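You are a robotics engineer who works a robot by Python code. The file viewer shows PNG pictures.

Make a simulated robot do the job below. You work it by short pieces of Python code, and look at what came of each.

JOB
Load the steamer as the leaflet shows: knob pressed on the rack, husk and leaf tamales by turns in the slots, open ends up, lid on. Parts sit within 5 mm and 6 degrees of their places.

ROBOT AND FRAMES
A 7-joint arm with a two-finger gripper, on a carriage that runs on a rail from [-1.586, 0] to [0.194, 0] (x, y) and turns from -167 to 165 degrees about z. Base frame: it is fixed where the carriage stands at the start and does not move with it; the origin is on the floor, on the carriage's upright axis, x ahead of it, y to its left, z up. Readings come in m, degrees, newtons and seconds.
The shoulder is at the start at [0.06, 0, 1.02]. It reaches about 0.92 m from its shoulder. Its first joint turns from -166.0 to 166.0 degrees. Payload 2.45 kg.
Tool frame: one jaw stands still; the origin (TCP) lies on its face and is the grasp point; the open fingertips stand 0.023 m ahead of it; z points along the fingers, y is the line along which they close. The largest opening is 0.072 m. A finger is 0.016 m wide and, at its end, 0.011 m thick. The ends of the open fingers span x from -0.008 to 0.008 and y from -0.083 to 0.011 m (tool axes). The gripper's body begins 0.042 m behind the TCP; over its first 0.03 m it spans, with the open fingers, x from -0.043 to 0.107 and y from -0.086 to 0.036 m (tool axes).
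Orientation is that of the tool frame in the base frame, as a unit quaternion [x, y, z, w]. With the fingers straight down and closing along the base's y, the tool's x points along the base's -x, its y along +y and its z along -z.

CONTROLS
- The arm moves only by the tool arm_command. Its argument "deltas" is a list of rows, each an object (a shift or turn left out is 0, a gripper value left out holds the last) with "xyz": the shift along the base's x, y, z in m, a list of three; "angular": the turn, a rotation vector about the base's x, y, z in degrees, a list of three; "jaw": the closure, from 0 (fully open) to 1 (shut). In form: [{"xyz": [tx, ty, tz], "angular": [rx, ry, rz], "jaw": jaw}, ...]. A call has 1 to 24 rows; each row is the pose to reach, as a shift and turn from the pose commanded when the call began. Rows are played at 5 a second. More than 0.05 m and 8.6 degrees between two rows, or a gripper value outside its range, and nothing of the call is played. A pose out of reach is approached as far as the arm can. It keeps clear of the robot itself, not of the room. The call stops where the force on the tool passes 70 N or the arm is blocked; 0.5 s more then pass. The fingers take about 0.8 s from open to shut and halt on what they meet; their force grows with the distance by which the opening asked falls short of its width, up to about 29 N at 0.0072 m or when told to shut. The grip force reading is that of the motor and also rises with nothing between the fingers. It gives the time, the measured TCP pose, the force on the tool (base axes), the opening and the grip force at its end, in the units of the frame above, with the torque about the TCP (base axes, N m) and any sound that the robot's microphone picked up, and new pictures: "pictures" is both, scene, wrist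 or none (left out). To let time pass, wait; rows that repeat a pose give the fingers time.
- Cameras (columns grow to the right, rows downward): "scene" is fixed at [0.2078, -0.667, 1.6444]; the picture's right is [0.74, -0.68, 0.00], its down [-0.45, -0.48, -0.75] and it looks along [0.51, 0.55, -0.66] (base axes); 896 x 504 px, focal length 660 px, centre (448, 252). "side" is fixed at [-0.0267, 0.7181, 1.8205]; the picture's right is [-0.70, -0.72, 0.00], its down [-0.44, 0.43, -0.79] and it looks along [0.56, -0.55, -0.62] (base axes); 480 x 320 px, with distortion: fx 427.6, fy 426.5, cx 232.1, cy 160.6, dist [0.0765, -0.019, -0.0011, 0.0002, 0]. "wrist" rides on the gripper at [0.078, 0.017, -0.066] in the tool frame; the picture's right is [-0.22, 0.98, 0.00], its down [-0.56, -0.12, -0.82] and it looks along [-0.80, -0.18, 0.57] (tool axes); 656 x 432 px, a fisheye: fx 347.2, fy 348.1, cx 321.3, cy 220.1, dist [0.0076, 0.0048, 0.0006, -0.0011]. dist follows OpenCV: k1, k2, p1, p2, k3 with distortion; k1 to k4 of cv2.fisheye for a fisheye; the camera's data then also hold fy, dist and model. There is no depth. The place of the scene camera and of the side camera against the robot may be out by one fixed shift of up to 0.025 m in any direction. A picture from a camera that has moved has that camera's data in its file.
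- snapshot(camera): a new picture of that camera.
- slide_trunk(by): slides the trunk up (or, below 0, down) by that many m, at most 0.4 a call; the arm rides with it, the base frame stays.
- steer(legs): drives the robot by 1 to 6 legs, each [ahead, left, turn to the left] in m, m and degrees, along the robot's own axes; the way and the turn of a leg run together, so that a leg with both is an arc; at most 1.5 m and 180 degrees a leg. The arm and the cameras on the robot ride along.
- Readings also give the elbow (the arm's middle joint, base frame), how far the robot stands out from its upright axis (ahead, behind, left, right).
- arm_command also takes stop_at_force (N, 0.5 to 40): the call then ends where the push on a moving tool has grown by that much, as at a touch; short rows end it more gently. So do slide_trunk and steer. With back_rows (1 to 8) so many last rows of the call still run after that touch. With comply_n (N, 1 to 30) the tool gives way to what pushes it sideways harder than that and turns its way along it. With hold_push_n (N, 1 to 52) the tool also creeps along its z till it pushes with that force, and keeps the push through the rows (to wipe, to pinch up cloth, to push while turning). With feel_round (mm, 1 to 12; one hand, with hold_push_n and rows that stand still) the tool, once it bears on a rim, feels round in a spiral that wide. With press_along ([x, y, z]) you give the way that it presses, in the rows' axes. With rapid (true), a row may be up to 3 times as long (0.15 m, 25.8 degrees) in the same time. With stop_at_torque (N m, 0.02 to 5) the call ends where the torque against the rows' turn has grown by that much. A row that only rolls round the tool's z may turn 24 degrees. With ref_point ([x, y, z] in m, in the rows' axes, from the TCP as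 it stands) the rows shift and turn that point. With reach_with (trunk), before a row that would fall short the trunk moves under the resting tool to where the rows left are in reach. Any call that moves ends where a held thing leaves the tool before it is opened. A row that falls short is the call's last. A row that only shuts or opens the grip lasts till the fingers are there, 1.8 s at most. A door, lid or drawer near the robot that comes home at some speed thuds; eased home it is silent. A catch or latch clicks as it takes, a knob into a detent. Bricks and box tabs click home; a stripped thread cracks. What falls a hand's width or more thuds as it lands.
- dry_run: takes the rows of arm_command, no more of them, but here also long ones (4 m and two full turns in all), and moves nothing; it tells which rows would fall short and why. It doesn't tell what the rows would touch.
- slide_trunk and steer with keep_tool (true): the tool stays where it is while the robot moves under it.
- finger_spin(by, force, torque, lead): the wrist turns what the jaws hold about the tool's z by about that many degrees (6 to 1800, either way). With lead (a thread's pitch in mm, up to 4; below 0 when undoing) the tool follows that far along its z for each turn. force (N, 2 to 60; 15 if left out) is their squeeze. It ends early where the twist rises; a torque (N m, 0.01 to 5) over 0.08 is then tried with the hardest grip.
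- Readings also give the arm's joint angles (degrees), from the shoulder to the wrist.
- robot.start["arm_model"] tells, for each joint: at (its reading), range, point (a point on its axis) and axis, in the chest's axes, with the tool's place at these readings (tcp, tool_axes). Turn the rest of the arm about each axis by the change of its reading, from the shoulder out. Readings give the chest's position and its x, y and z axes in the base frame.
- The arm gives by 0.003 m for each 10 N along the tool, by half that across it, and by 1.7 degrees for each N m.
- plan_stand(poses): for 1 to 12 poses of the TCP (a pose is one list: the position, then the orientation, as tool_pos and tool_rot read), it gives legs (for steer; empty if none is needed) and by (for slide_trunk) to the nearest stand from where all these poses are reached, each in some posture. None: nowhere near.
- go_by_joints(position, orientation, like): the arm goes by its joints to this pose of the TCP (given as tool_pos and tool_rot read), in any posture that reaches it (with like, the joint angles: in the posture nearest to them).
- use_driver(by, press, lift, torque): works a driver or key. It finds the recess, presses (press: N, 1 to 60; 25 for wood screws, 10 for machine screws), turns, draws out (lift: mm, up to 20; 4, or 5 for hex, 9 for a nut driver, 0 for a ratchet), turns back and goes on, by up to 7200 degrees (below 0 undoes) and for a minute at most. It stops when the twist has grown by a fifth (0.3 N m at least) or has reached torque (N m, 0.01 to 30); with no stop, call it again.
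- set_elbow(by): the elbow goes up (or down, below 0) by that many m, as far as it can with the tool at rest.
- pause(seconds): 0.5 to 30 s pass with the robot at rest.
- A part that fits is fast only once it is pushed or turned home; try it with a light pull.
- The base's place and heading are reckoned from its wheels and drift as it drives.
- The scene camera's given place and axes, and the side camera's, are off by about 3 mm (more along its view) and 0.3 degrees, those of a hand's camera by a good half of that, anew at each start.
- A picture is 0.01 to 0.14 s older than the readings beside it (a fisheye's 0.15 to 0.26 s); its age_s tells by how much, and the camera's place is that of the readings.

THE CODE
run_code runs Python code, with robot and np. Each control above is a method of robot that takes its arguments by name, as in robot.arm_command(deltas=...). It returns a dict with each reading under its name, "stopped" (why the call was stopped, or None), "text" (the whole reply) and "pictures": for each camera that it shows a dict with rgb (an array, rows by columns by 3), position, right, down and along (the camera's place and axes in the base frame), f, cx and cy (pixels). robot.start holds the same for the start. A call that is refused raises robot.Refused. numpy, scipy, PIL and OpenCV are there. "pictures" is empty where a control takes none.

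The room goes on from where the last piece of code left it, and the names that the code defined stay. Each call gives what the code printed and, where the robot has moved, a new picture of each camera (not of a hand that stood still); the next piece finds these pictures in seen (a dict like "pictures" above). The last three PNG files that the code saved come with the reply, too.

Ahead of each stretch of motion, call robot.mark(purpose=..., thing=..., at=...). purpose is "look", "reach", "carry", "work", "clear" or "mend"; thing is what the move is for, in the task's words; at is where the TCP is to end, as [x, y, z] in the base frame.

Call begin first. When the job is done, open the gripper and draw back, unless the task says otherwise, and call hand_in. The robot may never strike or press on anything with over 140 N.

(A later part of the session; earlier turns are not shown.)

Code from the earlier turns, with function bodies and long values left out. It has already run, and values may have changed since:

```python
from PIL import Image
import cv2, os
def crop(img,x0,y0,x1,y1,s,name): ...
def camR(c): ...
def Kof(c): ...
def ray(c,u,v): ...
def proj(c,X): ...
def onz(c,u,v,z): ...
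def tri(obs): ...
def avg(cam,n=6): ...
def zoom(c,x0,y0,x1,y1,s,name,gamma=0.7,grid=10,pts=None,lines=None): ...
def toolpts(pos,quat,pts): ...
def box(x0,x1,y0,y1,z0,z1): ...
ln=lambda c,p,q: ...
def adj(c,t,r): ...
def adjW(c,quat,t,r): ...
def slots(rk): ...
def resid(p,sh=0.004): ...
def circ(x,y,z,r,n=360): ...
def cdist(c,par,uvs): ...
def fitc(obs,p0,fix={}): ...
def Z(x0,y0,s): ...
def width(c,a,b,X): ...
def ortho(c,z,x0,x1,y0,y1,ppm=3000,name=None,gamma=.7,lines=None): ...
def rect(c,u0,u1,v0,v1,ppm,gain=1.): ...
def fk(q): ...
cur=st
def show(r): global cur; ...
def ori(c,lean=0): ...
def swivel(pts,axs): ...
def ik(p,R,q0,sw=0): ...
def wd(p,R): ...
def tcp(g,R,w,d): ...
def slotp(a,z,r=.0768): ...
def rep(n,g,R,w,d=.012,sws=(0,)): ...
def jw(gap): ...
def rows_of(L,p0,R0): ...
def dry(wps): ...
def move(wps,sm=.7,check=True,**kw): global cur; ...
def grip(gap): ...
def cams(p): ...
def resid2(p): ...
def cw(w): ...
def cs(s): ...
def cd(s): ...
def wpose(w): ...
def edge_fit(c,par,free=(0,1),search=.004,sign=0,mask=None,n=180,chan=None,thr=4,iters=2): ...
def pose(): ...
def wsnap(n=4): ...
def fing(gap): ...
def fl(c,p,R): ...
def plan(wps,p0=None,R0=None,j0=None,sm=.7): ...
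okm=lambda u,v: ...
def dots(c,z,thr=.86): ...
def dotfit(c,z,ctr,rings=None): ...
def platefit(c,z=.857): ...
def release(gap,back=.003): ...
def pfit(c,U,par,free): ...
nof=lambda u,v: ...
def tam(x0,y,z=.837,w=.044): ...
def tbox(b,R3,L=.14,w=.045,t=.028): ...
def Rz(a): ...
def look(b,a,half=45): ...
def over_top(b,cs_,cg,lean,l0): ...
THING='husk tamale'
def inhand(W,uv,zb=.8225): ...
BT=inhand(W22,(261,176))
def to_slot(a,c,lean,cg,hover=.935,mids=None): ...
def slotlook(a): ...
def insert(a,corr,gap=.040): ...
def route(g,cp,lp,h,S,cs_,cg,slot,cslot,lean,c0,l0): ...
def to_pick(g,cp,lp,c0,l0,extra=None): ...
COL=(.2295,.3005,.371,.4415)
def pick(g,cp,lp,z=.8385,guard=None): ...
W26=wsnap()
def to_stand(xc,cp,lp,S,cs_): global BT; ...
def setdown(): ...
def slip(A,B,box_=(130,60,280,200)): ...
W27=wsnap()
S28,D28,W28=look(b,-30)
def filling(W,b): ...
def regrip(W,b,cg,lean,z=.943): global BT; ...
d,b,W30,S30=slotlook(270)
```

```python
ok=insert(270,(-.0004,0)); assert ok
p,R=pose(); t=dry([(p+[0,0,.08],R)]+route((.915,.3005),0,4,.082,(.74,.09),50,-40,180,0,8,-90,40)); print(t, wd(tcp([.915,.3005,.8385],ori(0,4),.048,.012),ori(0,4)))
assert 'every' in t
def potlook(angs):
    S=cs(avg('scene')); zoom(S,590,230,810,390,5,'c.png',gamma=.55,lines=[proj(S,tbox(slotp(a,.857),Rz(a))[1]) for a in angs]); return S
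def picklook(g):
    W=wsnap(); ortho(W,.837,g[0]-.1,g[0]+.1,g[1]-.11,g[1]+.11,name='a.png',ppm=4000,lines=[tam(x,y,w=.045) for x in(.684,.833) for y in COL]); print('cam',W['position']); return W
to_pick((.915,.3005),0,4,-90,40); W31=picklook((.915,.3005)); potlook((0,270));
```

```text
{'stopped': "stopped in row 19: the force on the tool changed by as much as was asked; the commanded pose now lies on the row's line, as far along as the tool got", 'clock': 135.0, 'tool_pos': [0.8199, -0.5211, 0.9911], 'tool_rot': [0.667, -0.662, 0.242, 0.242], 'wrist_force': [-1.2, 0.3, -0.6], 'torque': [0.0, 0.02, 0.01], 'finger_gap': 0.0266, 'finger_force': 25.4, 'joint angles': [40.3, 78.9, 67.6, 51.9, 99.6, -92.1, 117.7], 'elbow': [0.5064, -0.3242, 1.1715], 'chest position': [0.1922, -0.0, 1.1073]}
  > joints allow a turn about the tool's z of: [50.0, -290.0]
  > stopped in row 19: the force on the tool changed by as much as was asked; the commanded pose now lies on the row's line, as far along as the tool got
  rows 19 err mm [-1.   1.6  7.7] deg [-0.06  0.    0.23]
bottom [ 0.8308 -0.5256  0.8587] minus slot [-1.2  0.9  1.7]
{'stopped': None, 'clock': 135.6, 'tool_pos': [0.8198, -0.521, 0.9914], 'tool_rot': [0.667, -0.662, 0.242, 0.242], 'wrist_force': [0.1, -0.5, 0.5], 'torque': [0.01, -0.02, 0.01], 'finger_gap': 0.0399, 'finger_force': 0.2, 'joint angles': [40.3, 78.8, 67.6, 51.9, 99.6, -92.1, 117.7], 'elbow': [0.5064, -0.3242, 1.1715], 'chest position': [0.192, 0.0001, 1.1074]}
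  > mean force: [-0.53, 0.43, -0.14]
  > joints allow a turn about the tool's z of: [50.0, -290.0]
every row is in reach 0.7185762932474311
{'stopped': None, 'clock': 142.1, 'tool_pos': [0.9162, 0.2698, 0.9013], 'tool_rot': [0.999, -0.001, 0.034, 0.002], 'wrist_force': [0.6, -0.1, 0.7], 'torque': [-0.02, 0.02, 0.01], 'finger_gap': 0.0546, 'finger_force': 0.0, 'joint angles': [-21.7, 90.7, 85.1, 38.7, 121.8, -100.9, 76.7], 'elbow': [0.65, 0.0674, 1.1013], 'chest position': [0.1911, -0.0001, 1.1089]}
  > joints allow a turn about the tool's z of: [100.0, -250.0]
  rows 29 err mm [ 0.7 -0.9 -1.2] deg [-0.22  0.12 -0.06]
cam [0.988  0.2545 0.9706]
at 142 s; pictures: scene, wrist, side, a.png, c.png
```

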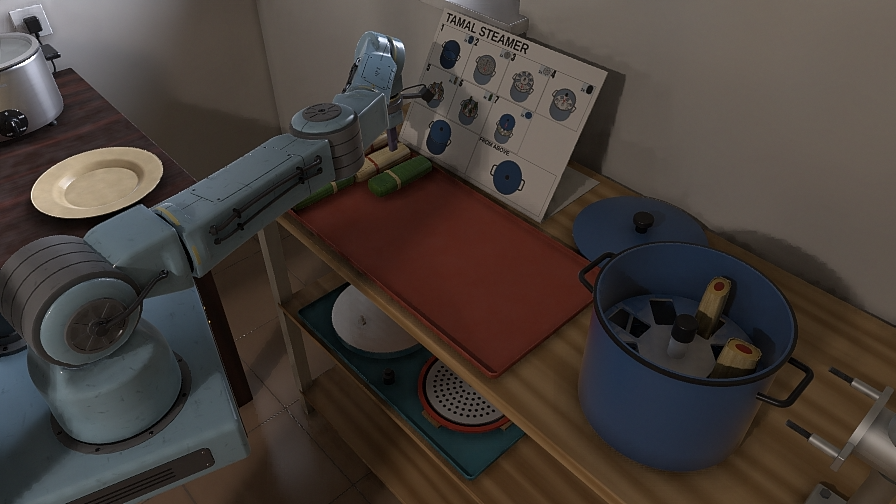

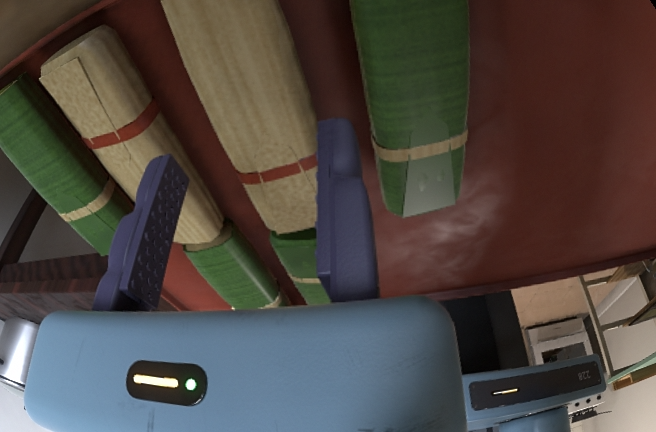

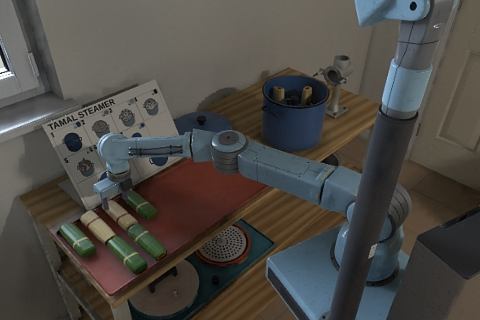

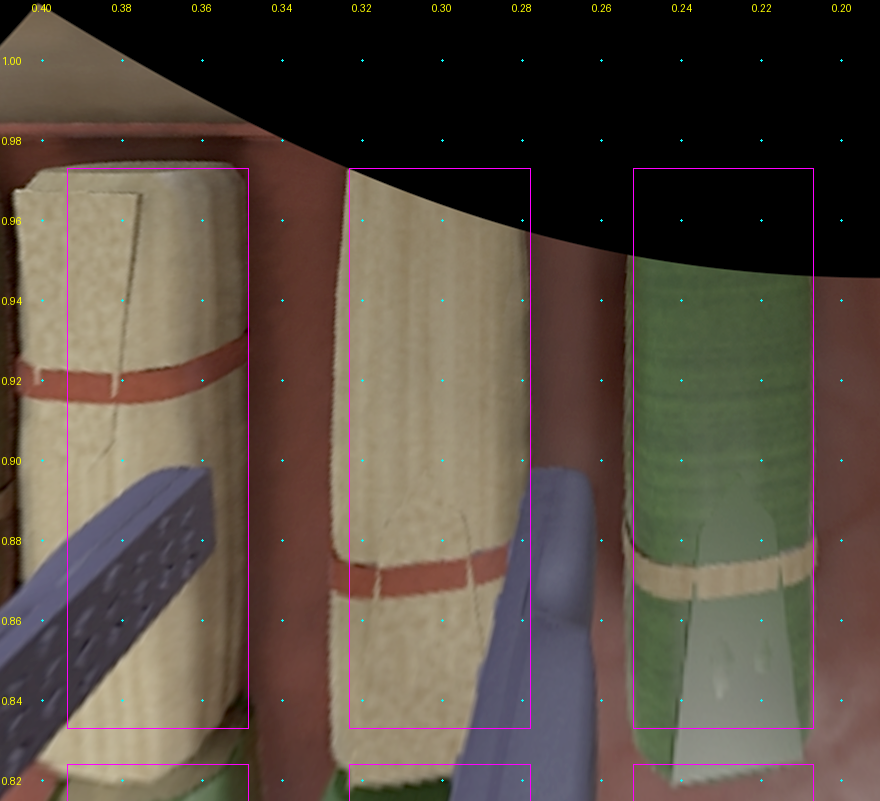

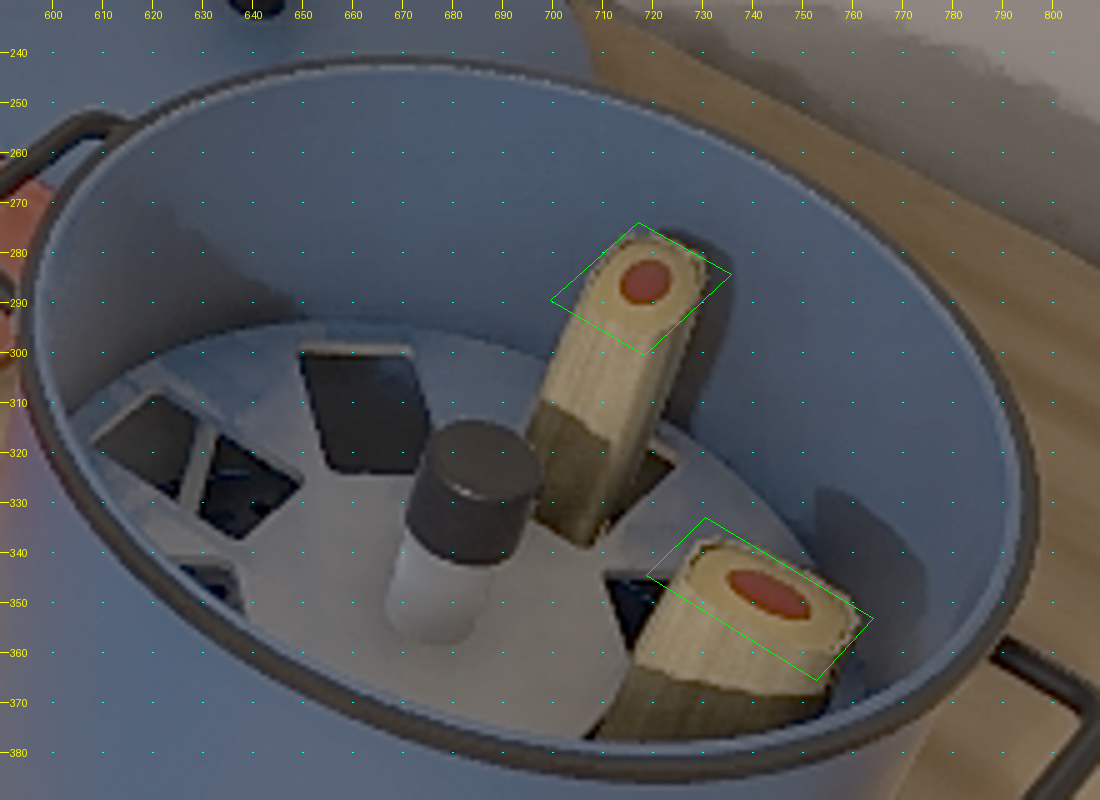

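```python
pick((.917,.3008),0,4); W32=wsnap(); assert .042<cur['finger_gap']<.047
to_stand(.8325,0,4,(.74,.09),50); W33=wsnap(); slip(W32,W33)
```

```text
{'stopped': None, 'clock': 143.9, 'tool_pos': [0.9189, 0.2743, 0.8528], 'tool_rot': [0.999, -0.001, 0.036, -0.001], 'wrist_force': [0.1, 0.7, 0.4], 'torque': [0.01, -0.03, 0.02], 'finger_gap': 0.0546, 'finger_force': 0.1, 'joint angles': [-23.7, 94.5, 83.7, 34.5, 118.7, -95.3, 72.3], 'elbow': [0.6412, 0.0826, 1.0713], 'chest position': [0.1911, 0.0, 1.1089]}
  > joints allow a turn about the tool's z of: [100.0, -240.0]
  rows 8 err mm [0.8 0.1 0. ] deg [ 0.13 -0.11 -0.06]
{'stopped': None, 'clock': 144.4, 'tool_pos': [0.9189, 0.2746, 0.8531], 'tool_rot': [0.999, -0.001, 0.036, -0.001], 'wrist_force': [-0.5, 0.8, 0.2], 'torque': [0.02, 0.01, 0.01], 'finger_gap': 0.0445, 'finger_force': 26.6, 'joint angles': [-23.8, 94.5, 83.7, 34.4, 118.7, -95.3, 72.3], 'elbow': [0.6445, 0.083, 1.0714], 'chest position': [0.191, -0.0001, 1.1089]}
  > mean force: [0.23, 0.07, -0.02]
  > joints allow a turn about the tool's z of: [100.0, -240.0]
{'stopped': None, 'clock': 149.2, 'tool_pos': [0.7474, 0.0617, 0.915], 'tool_rot': [0.621, 0.287, 0.661, -0.308], 'wrist_force': [0.1, 0.4, -1.5], 'torque': [-0.02, 0.0, -0.01], 'finger_gap': 0.0445, 'finger_force': 26.3, 'joint angles': [51.7, 118.0, 75.8, 120.0, -37.9, -7.0, 100.2], 'elbow': [0.4228, -0.3245, 0.9081], 'chest position': [0.1906, 0.0005, 1.1069]}
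  > joints allow a turn about the tool's z of: [70.0, -360.0]
  rows 21 err mm [-1.3 -0.2 -0.1] deg [-0.15  0.33 -0.2 ]
at 149 s; pictures: scene, wrist, side, s.png
```

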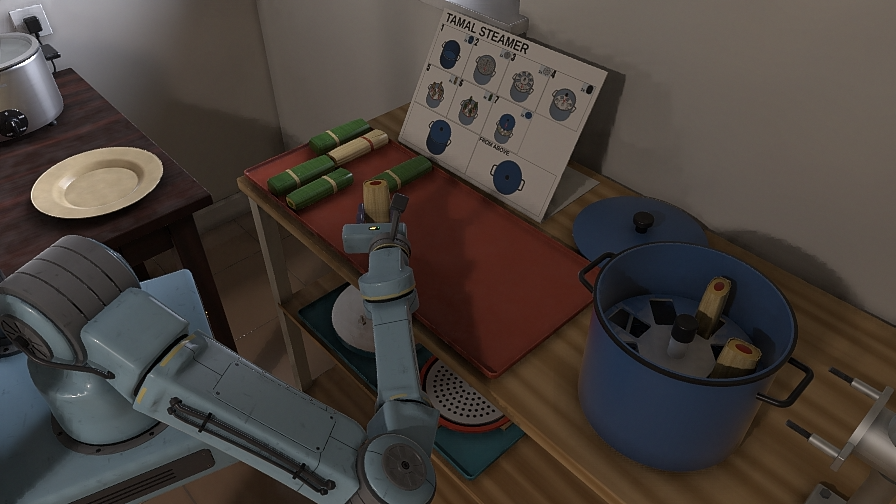

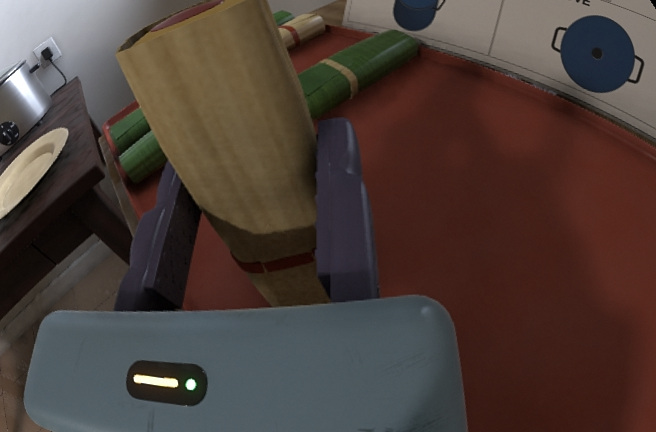

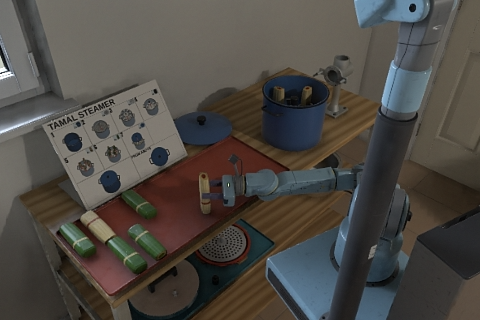

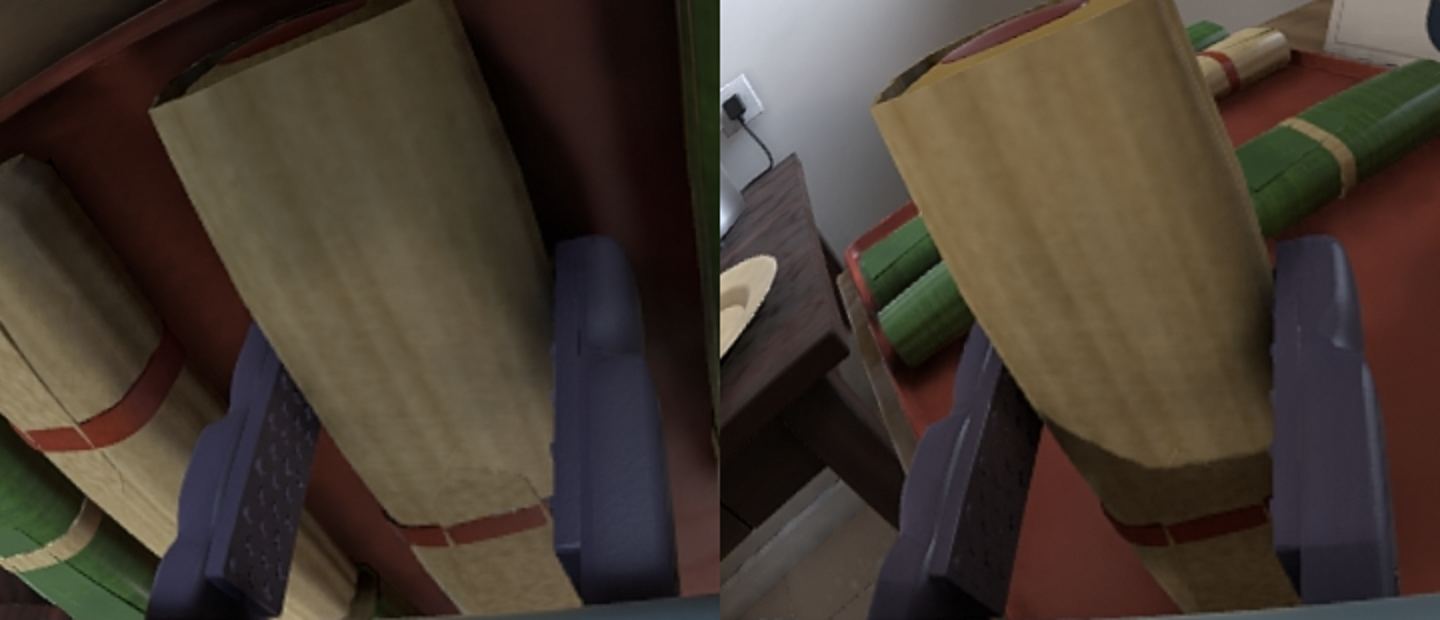

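```python
p,R=pose(); t=dry([(p+[0,0,-.012],R)]+route((.915,.3005),0,4,.082,(.74,.09),50,-40,180,0,8,-90,40)[7:]); print(t)
if 'every' in t:
    b=setdown(); W34=wsnap(); slip(W33,W34)
```

```text
every row is in reach
{'stopped': "stopped in row 6: the force on the tool changed by as much as was asked; the commanded pose now lies on the row's line, as far along as the tool got", 'clock': 150.8, 'tool_pos': [0.7485, 0.0606, 0.9067], 'tool_rot': [0.621, 0.287, 0.661, -0.308], 'wrist_force': [0.2, -0.8, 1.4], 'torque': [-0.01, -0.01, 0.0], 'finger_gap': 0.0445, 'finger_force': 25.9, 'joint angles': [51.6, 117.7, 74.6, 119.2, -51.7, -7.5, 113.9], 'elbow': [0.4228, -0.3244, 0.9077], 'chest position': [0.1905, 0.0005, 1.1074]}
  > joints allow a turn about the tool's z of: [60.0, -360.0]
  > stopped in row 6: the force on the tool changed by as much as was asked; the commanded pose now lies on the row's line, as far along as the tool got
bottom [0.739  0.089  0.8216]
{'stopped': None, 'clock': 151.4, 'tool_pos': [0.7486, 0.0606, 0.9067], 'tool_rot': [0.62, 0.289, 0.66, -0.31], 'wrist_force': [0.9, 0.1, 0.6], 'torque': [0.01, 0.01, -0.01], 'finger_gap': 0.0585, 'finger_force': 0.0, 'joint angles': [51.7, 118.1, 75.0, 118.9, -52.2, -6.2, 113.7], 'elbow': [0.4221, -0.3238, 0.9043], 'chest position': [0.1923, 0.0002, 1.1087]}
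  > mean force: [0.48, -0.21, -0.05]
  > joints allow a turn about the tool's z of: [60.0, -360.0]
at 151 s; pictures: scene, wrist, side, s.png
```

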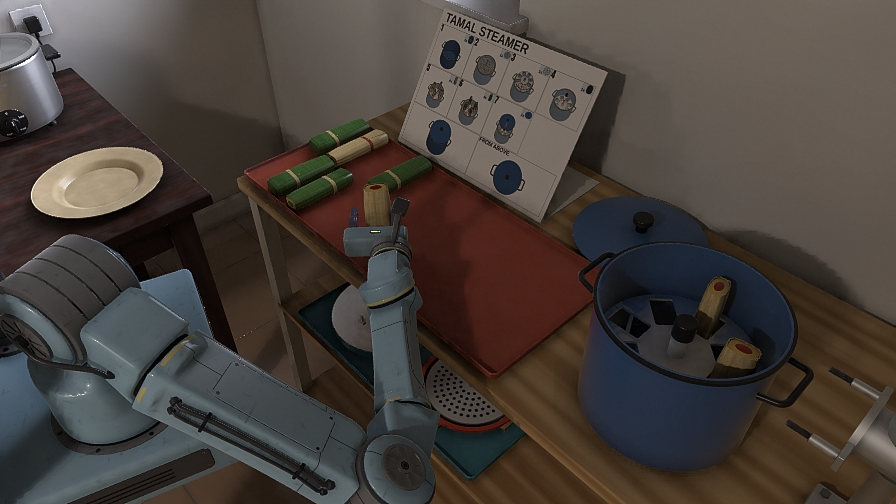

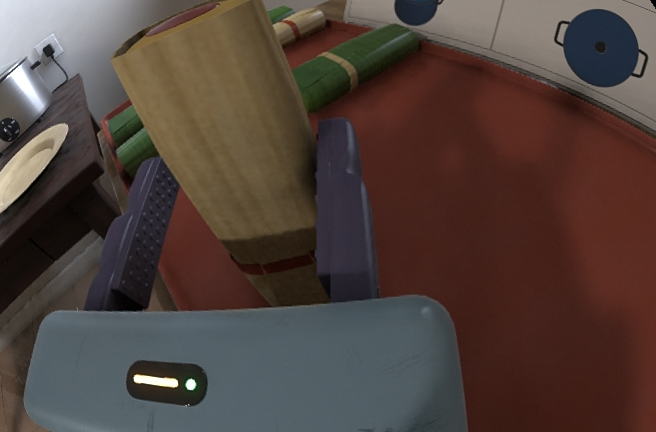

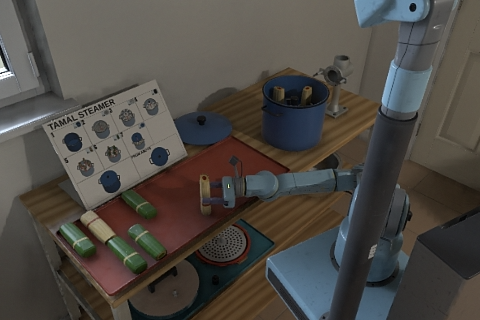

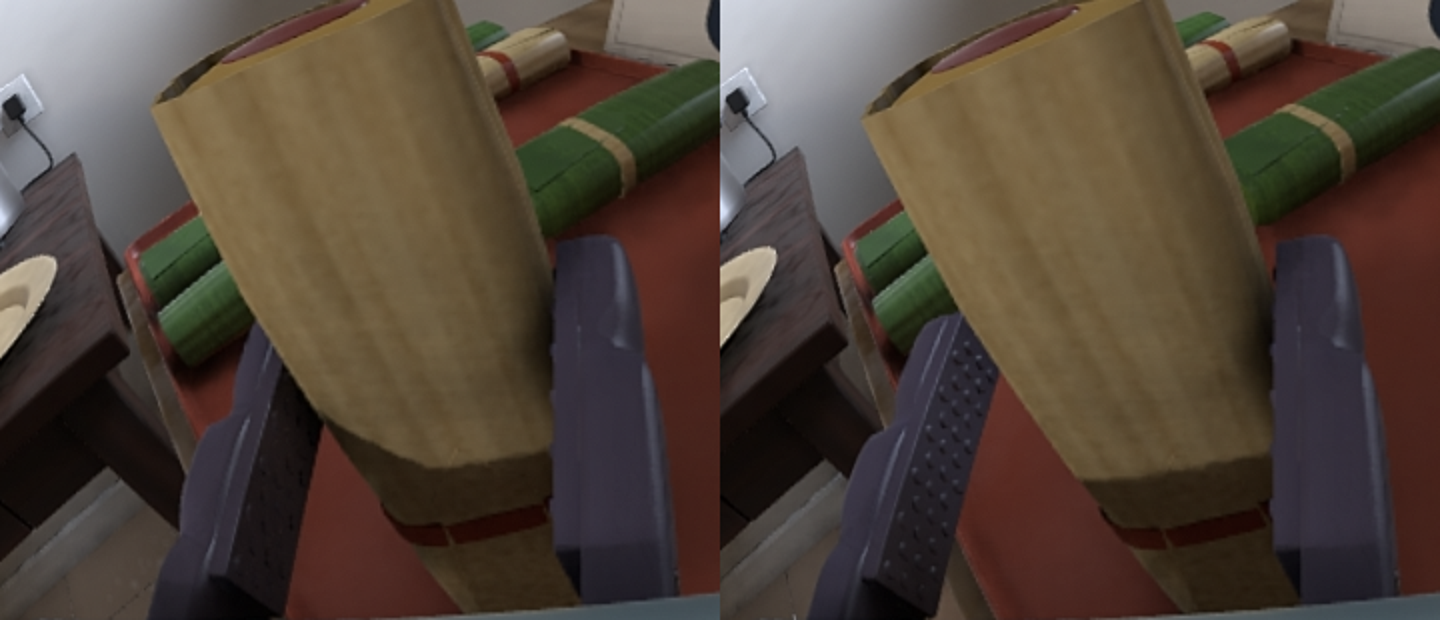

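```python
def over_top(b,cs_,cg,lean,l0):
    p,R=pose(); y=R.apply([0,1,0]); Rg=ori(cg,lean); top=np.array([b[0],b[1],0]); Rm=ori(cs_,l0-15); Rh=ori((cs_+cg)/2,(l0-15+lean)/2)
    robot.mark(purpose='reach',thing=THING,at=list(tcp(top+[0,0,.943],Rg,.03,.012)))
    return move([(p+y*.009+[0,0,.004],R,.066,.006),(tcp(top+[0,0,.994],Rm,.066,.012),Rm,None,.025),(tcp(top+[0,0,1.0],Rh,.056,.012),Rh,.056),(tcp(top+[0,0,.988],Rg,.046,.012),Rg,.048)])
over_top(b,50,-40,8,94); S35,D35,W35=look(b,-40)
```

```text
{'stopped': None, 'clock': 156.3, 'tool_pos': [0.7229, 0.071, 1.0045], 'tool_rot': [0.938, -0.34, 0.065, 0.025], 'wrist_force': [-0.5, -0.4, 0.1], 'torque': [0.03, 0.03, 0.02], 'finger_gap': 0.0491, 'finger_force': 0.0, 'joint angles': [6.4, 42.4, 48.7, 112.8, 138.6, -54.7, 115.2], 'elbow': [0.53, -0.0976, 1.3873], 'chest position': [0.1922, 0.0004, 1.1082]}
  > joints allow a turn about the tool's z of: [80.0, -360.0]
  rows 23 err mm [-1.   1.9  3.1] deg [-0.14  0.06  0.14]
at 156 s; pictures: scene, wrist, side, a.png, c.png
```

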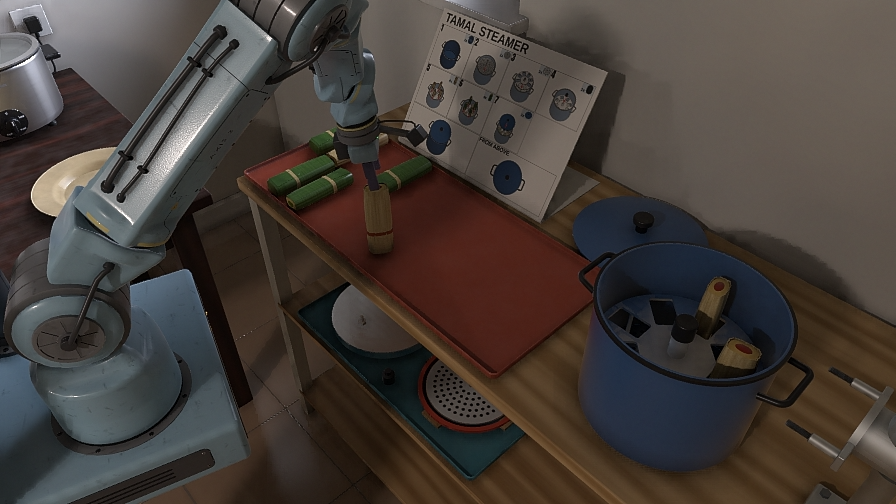

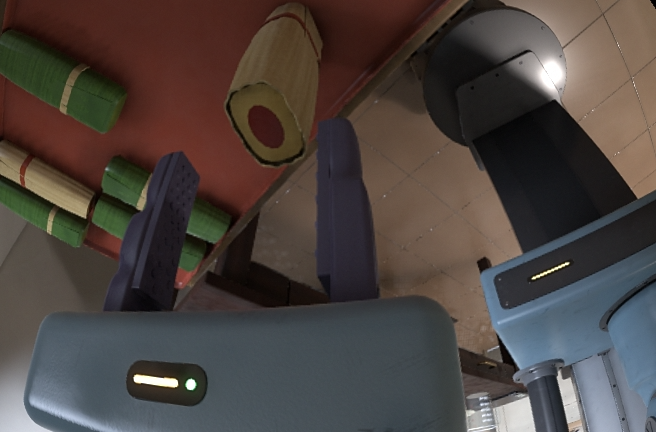

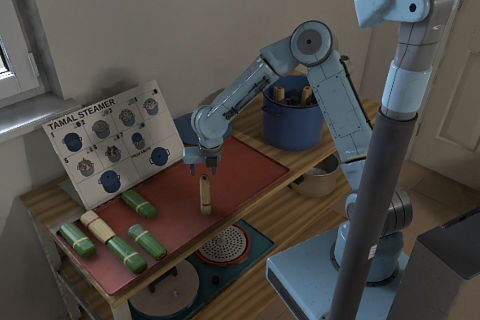

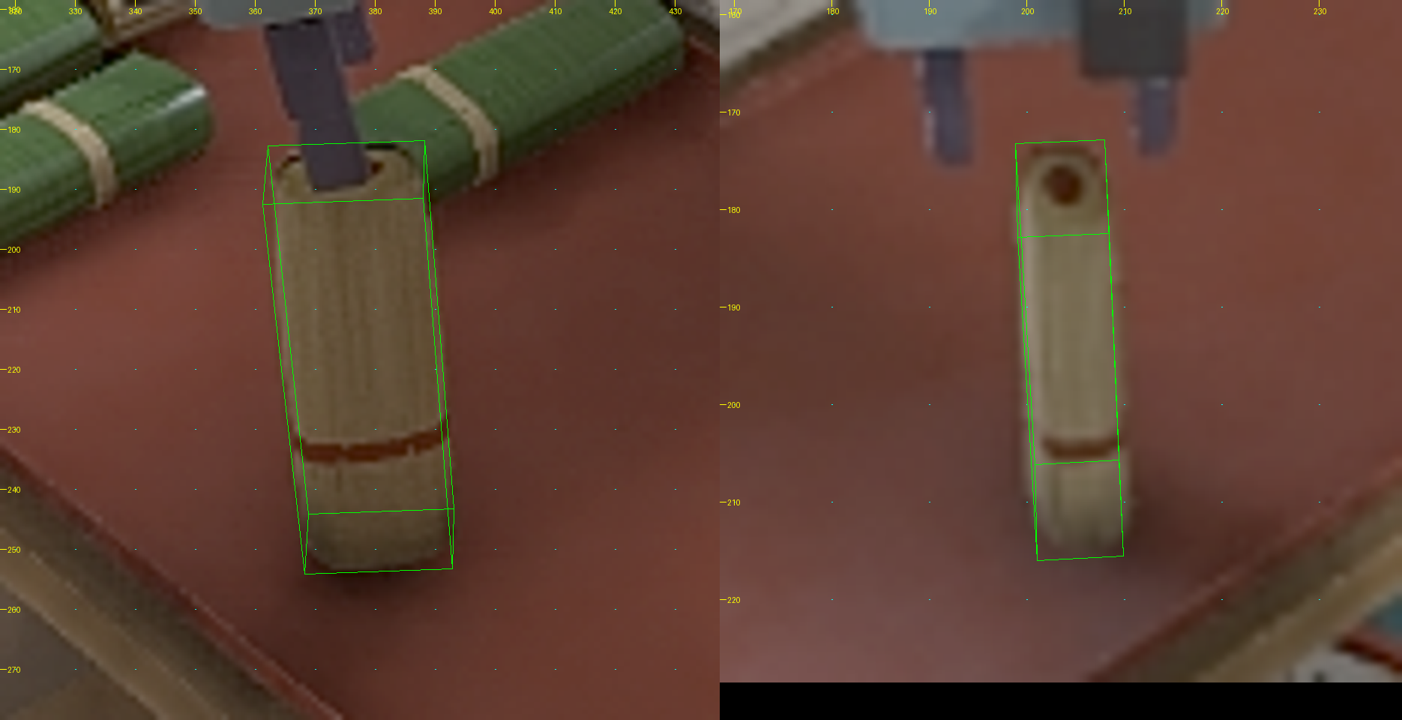

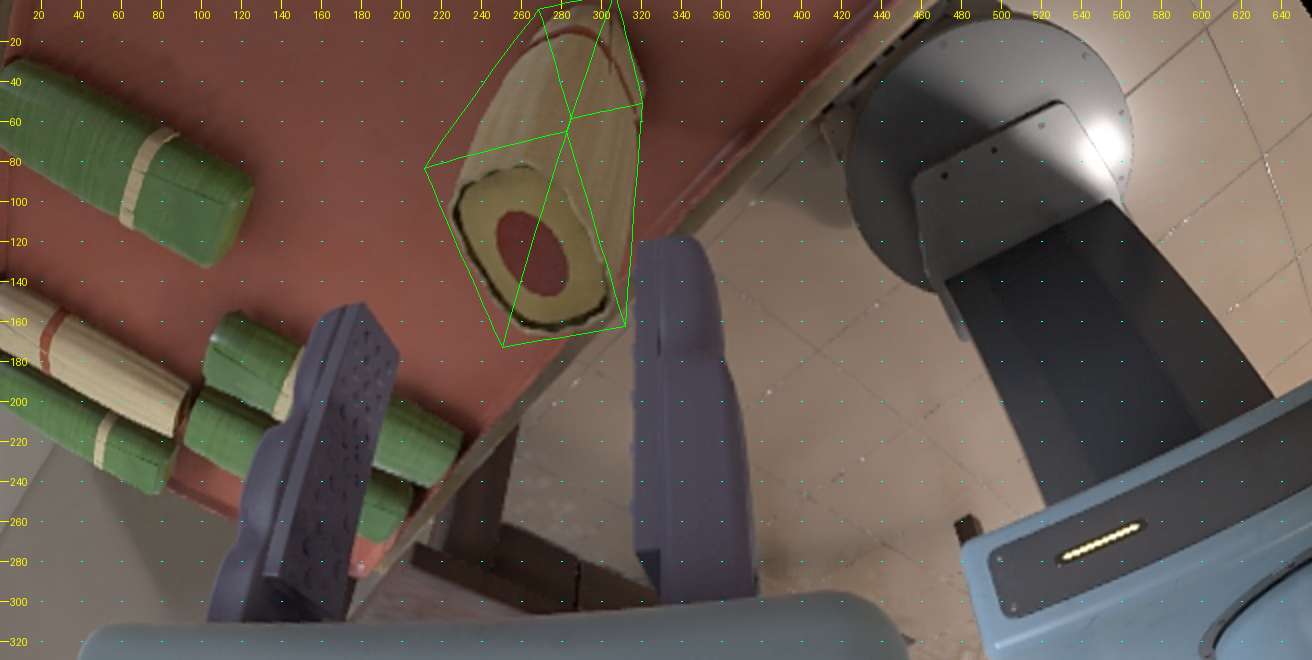

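```python
b_st=b.copy(); W36=regrip(W35,b,-40,8,.944); p,R=pose(); print('by stand',R.inv().apply(b_st-p))
to_slot(180,0,8,-40); d,b,W37,S37=slotlook(180)
```

```text
filling [265.6 126.1] [ 34  41 982] pred (np.int64(265), np.int64(123))
[0.7379 0.0902 0.961 ] [0.739  0.089  0.8225]
{'stopped': None, 'clock': 157.9, 'tool_pos': [0.7294, 0.075, 0.9567], 'tool_rot': [0.938, -0.34, 0.064, 0.025], 'wrist_force': [-0.9, -0.4, 1.6], 'torque': [0.03, -0.01, 0.01], 'finger_gap': 0.0405, 'finger_force': 0.1, 'joint angles': [2.5, 47.2, 43.6, 112.4, 131.6, -50.3, 118.6], 'elbow': [0.5587, -0.0891, 1.3615], 'chest position': [0.1923, 0.0002, 1.1082]}
  > joints allow a turn about the tool's z of: [90.0, -360.0]
  rows 8 err mm [ 0.3 -1.1 -1.1] deg [-0.12  0.21  0.15]
{'stopped': None, 'clock': 158.7, 'tool_pos': [0.7295, 0.0752, 0.9567], 'tool_rot': [0.938, -0.34, 0.065, 0.025], 'wrist_force': [0.0, 0.1, -0.4], 'torque': [0.05, -0.05, 0.02], 'finger_gap': 0.0267, 'finger_force': 24.0, 'joint angles': [2.5, 47.2, 43.6, 112.5, 131.4, -50.1, 118.7], 'elbow': [0.5587, -0.0891, 1.3615], 'chest position': [0.1923, 0.0003, 1.1082]}
  > mean force: [0.13, -0.01, 0.2]
  > joints allow a turn about the tool's z of: [90.0, -360.0]
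filling [273.1 212.6] [  50   45 1343] pred (np.int64(265), np.int64(210))
seen y -0.0135 gap/2 0.01335
[-0.018  -0.0129  0.131 ]
by stand [-0.0167 -0.0156  0.1311]
{'stopped': None, 'clock': 164.3, 'tool_pos': [0.7556, -0.466, 1.0691], 'tool_rot': [0.997, -0.001, 0.072, -0.001], 'wrist_force': [0.5, -0.1, -1.2], 'torque': [-0.03, -0.01, 0.01], 'finger_gap': 0.0264, 'finger_force': 24.3, 'joint angles': [54.4, 72.7, 82.1, 59.2, 142.0, -101.5, 20.2], 'elbow': [0.4225, -0.3683, 1.2218], 'chest position': [0.1911, 0.0004, 1.1072]}
  > joints allow a turn about the tool's z of: [170.0, -230.0]
  rows 25 err mm [ 0.1 -0.6  0.2] deg [ 0.11 -0.28 -0.26]
disc [ 0.8318 -0.4497  0.9221  0.1127] (53, 53, np.float64(0.02)) offset [ 0.1  0.  -0.5]
bottom [ 0.7557 -0.45    0.9352] minus slot [ 0.8 -0.1  0. ]
at 164 s; pictures: scene, wrist, side, c.png, a.png
```

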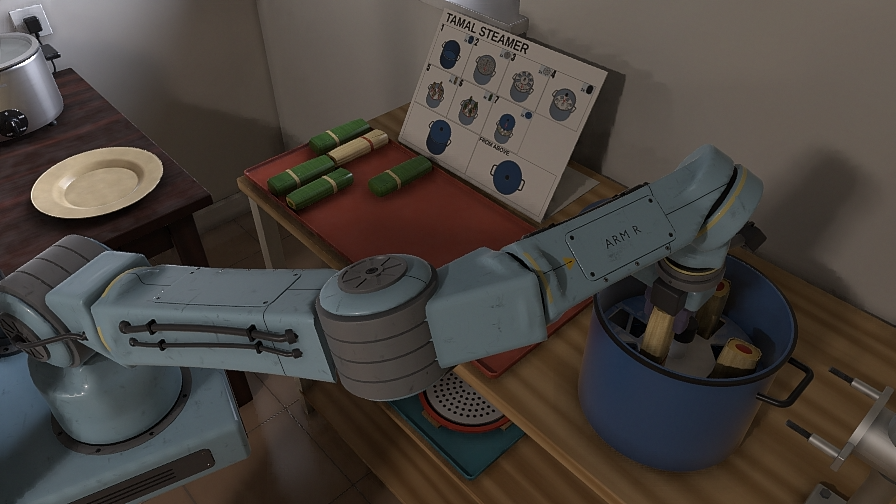

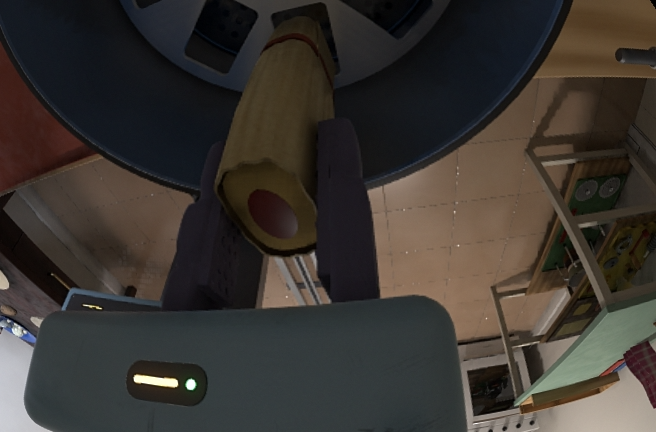

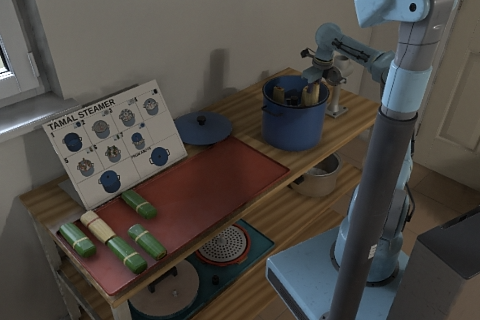

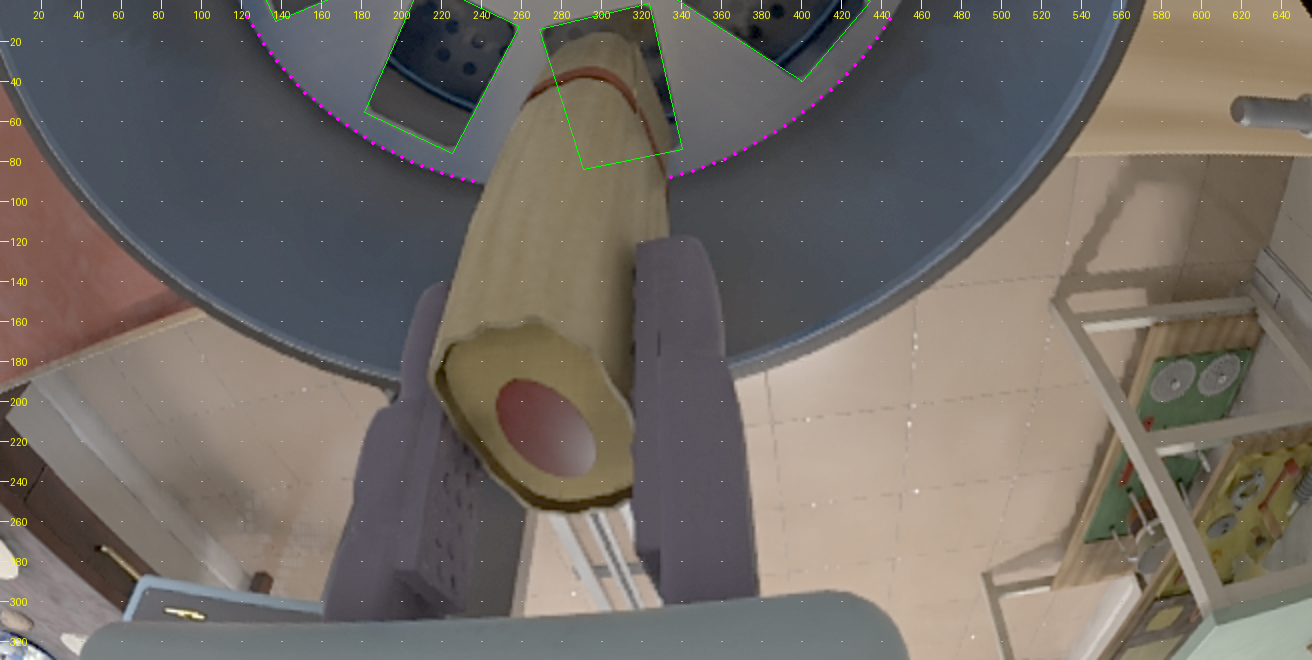

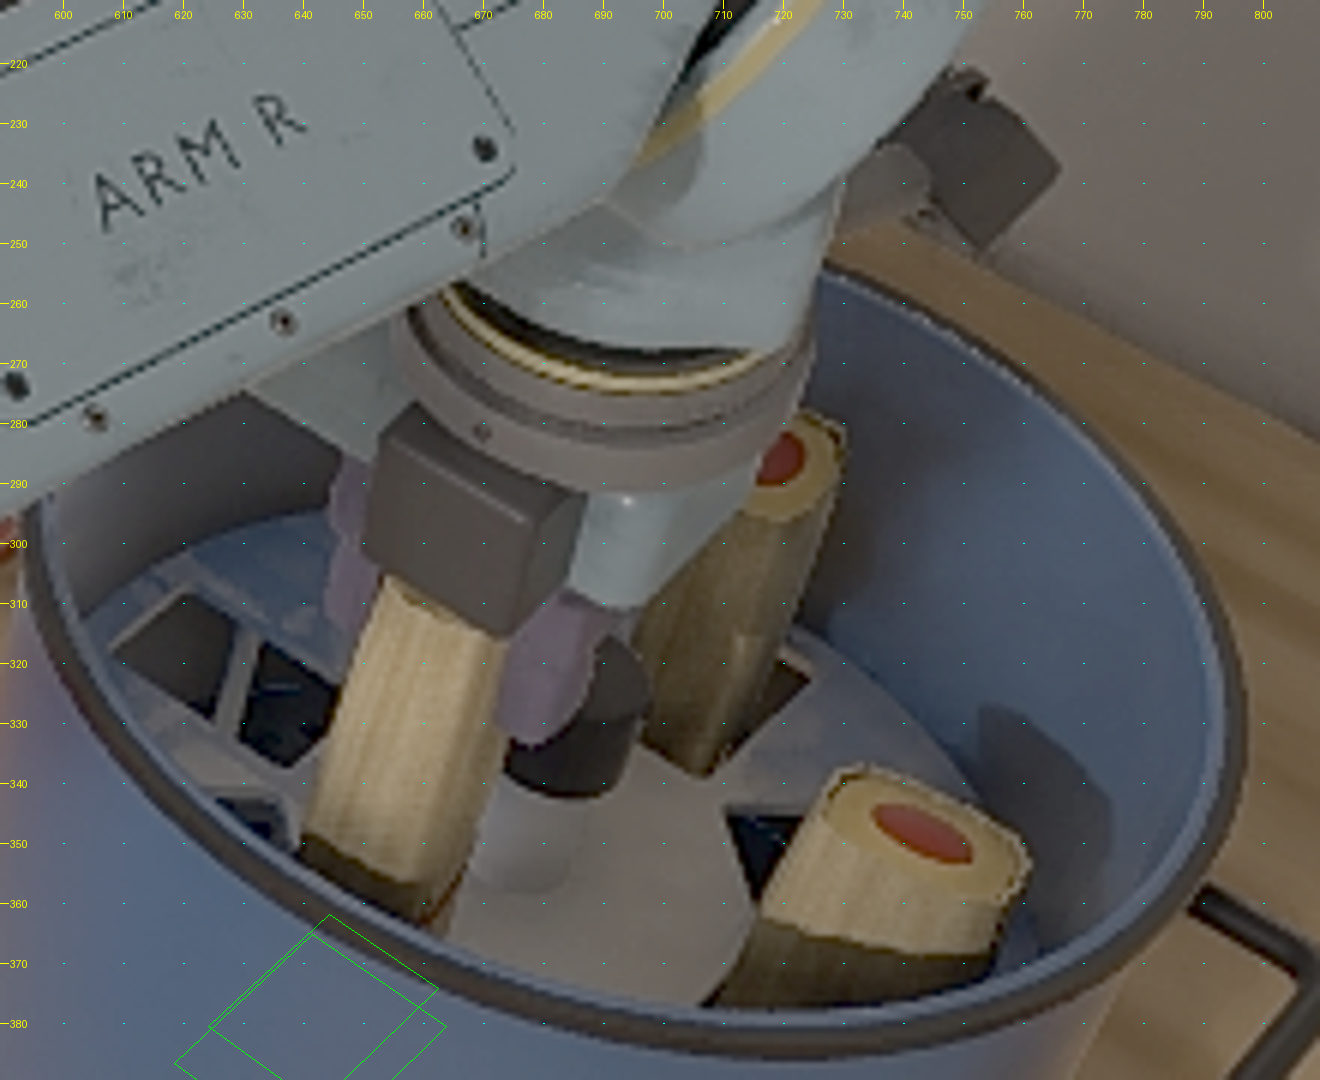

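```python
e=[onz(W37,302,15.5,z) for z in(.935,.94)]; print(e,'expected inner edge x',slotp(180,0)[0]+.0225)
ok=insert(180,(-.0010,0)); assert ok
p,R=pose()
for S_,cs_,cg,csl,l in(((.81,.04),120,30,90,0),((.81,.04),105,195,90,0),((.81,.04),105,15,90,0),((.81,.04),75,-15,-90,8),((.81,.04),75,165,90,0),((.81,.04),60,150,90,0)):
    print(cs_,cg,csl,dry([(p+[0,0,.08],R)]+route((.888,.371),180,-17,.085,S_,cs_,cg,90,csl,l,0,8)))
print([wd(tcp([.888,.371,.8385],ori(180,l),.048,.012),ori(180,l)) for l in(-15,-17,-20)])
```

```text
[array([ 0.7776, -0.4536,  0.935 ]), array([ 0.7787, -0.4542,  0.94  ])] expected inner edge x 0.7774
{'stopped': "stopped in row 19: the force on the tool changed by as much as was asked; the commanded pose now lies on the row's line, as far along as the tool got", 'clock': 168.5, 'tool_pos': [0.7544, -0.4651, 0.9903], 'tool_rot': [0.997, -0.001, 0.072, -0.001], 'wrist_force': [0.6, 0.5, 0.8], 'torque': [-0.04, -0.03, 0.02], 'finger_gap': 0.0264, 'finger_force': 24.0, 'joint angles': [56.0, 78.5, 80.3, 64.2, 133.8, -93.5, 19.4], 'elbow': [0.4156, -0.3809, 1.1802], 'chest position': [0.1912, 0.0004, 1.1068]}
  > joints allow a turn about the tool's z of: [170.0, -210.0]
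  > stopped in row 19: the force on the tool changed by as much as was asked; the commanded pose now lies on the row's line, as far along as the tool got
  rows 19 err mm [-0.4  0.5  5.8] deg [-0.03  0.01  0.  ]
bottom [ 0.7543 -0.4496  0.8568] minus slot [-0.6  0.3 -0.2]
{'stopped': None, 'clock': 169.1, 'tool_pos': [0.7543, -0.4651, 0.9902], 'tool_rot': [0.997, -0.001, 0.072, -0.001], 'wrist_force': [0.1, 0.0, 0.3], 'torque': [-0.03, -0.02, 0.0], 'finger_gap': 0.0405, 'finger_force': 0.0, 'joint angles': [56.0, 78.6, 80.3, 64.2, 133.8, -93.5, 19.4], 'elbow': [0.4156, -0.3809, 1.1802], 'chest position': [0.1911, 0.0005, 1.1069]}
  > mean force: [0.05, -0.13, 0.08]
  > joints allow a turn about the tool's z of: [170.0, -210.0]
120 30 90 would fall short: row 3, 4, 5, 6, 7, 8, 9, 15 (row 3: joint 5, 7 at its end (1 is at the shoulder); short by 0.118 m and 61.0 degrees; another posture of the arm reaches the last pose; with reach_with the robot looks for a place from which the rows are in reach)
105 195 90 would fall short: row 3, 4, 5, 6, 10, 11, 12, 13, 15 (row 3: joint 5, 7 at its end (1 is at the shoulder); short by 0.118 m and 61.0 degrees; another posture of the arm reaches the last pose; with reach_with the robot looks for a place from which the rows are in reach)
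105 15 90 would fall short: row 3, 4, 5, 6, 15 (row 3: joint 5, 7 at its end (1 is at the shoulder); short by 0.118 m and 61.0 degrees; another posture of the arm reaches the last pose; with reach_with the robot looks for a place from which the rows are in reach)
75 -15 -90 would fall short: row 3, 4, 5, 6 (row 3: joint 5, 7 at its end (1 is at the shoulder); short by 0.118 m and 61.0 degrees; another posture of the arm reaches the last pose; with reach_with the robot looks for a place from which the rows are in reach)
75 165 90 would fall short: row 3, 4, 5, 6, 15 (row 3: joint 5, 7 at its end (1 is at the shoulder); short by 0.118 m and 61.0 degrees; another posture of the arm reaches the last pose; with reach_with the robot looks for a place from which the rows are in reach)
60 150 90 would fall short: row 3, 4, 5, 6, 15 (row 3: joint 5, 7 at its end (1 is at the shoulder); short by 0.118 m and 61.0 degrees; another posture of the arm reaches the last pose; with reach_with the robot looks for a place from which the rows are in reach)
[np.float64(0.7221712458868305), np.float64(0.7170988398322946), np.float64(0.7097005464644119)]
at 169 s; pictures: scene, wrist, side
```

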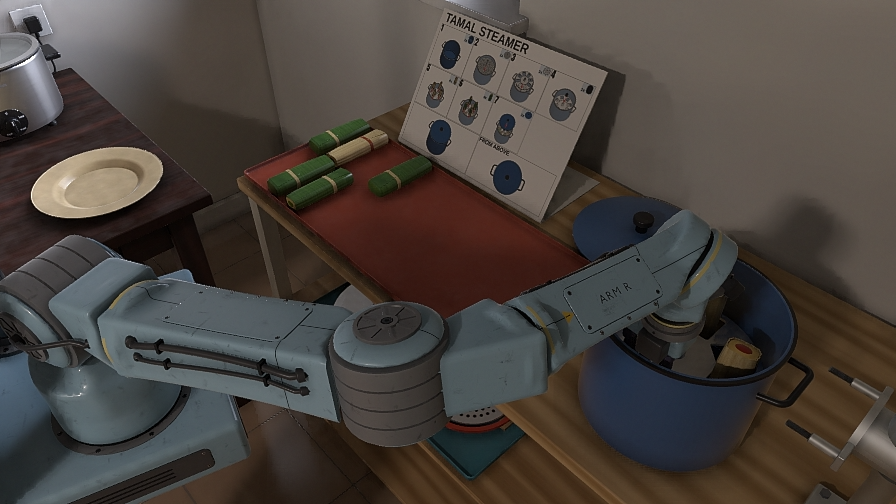

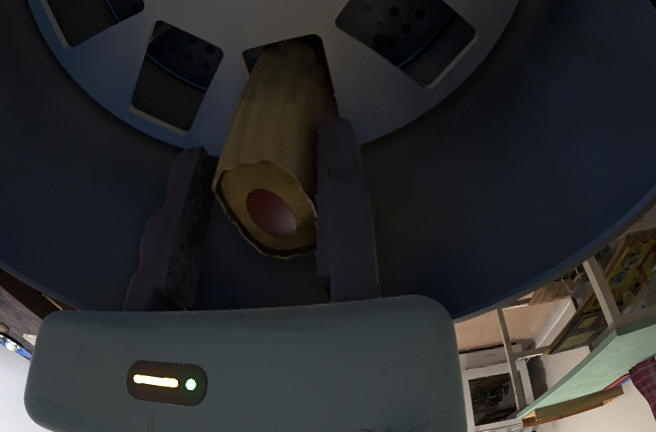

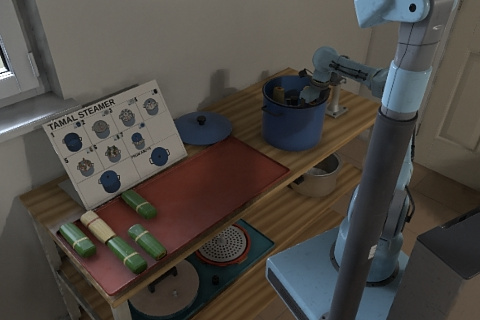

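```python
def rows_of(L,p0,R0):
    out=[]; last=np.zeros(3)
    for p,R,j in L:
        v=np.degrees((R*R0.inv()).as_rotvec()); n=np.linalg.norm(v)
        if n>60:
            v2=v*(1-360/n)
            if np.linalg.norm(v2-last)<np.linalg.norm(v-last): v=v2
        last=v; out.append({'xyz':[float(x) for x in p-p0],'angular':[float(x) for x in v],'jaw':j})
    return out
p,R=pose()
for S_,cs_,cg,csl,l in(((.81,.04),120,30,90,-8),((.81,.04),105,15,90,-8),((.81,.04),105,15,-90,8),((.81,.04),75,-15,-90,8),((.81,.04),75,165,90,-8)):
    print(cs_,cg,csl,dry([(p+[0,0,.08],R)]+route((.888,.371),180,-18,.085,S_,cs_,cg,90,csl,l,0,8)))
```

```text
120 30 90 would fall short: row 7, 8, 9 (row 7: joint 5 at its end (1 is at the shoulder); short by 0.057 m and 21.0 degrees; another posture of the arm reaches the last pose; with reach_with the robot looks for a place from which the rows are in reach)
105 15 90 every row is in reach
105 15 -90 every row is in reach
75 -15 -90 every row is in reach
75 165 90 every row is in reach
at 169 s; pictures: scene, wrist, side
```

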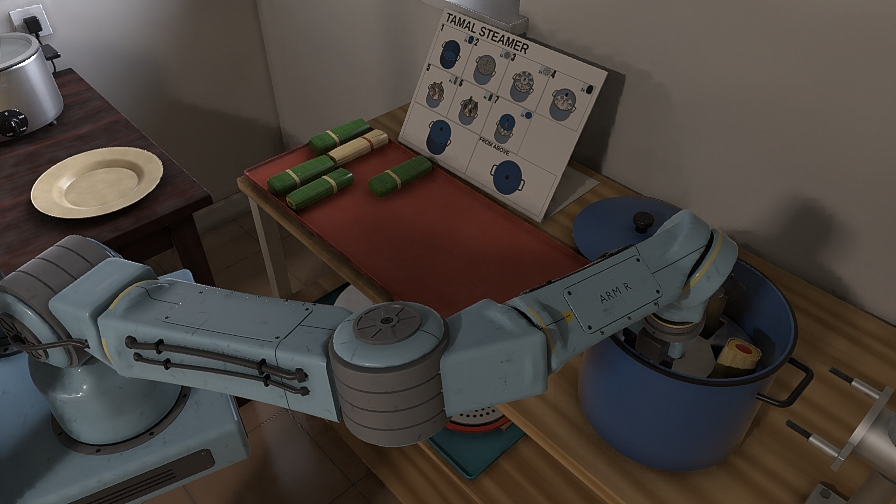

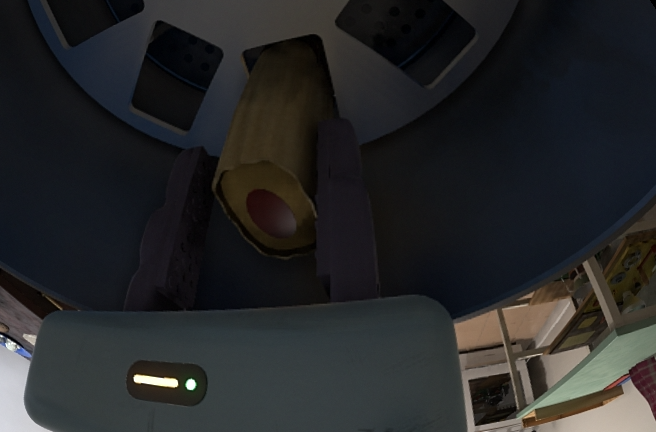

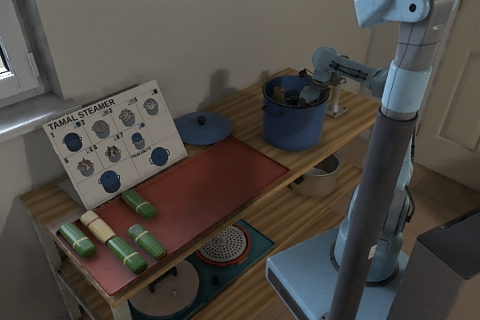

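```python
to_pick((.888,.371),180,-18,0,8); W38=picklook((.90,.371)); potlook((0,270,180));
zoom(W38,0,60,656,330,2,'b.png',grid=0)
```

```text
{'stopped': None, 'clock': 176.4, 'tool_pos': [0.8863, 0.396, 0.9019], 'tool_rot': [-0.001, 0.988, -0.001, 0.157], 'wrist_force': [1.1, 0.4, 1.3], 'torque': [0.01, 0.02, 0.02], 'finger_gap': 0.0571, 'finger_force': 0.0, 'joint angles': [-33.0, 96.6, 102.0, 40.6, 92.0, -100.0, -91.4], 'elbow': [0.6221, 0.1409, 1.0701], 'chest position': [0.1913, 0.0002, 1.1051]}
  > joints allow a turn about the tool's z of: [260.0, -80.0]
  rows 33 err mm [1.1 0.7 0.2] deg [-0.16 -0.05  0.12]
cam [0.7909 0.4169 0.9388]
at 176 s; pictures: scene, wrist, side, a.png, c.png, b.png
```

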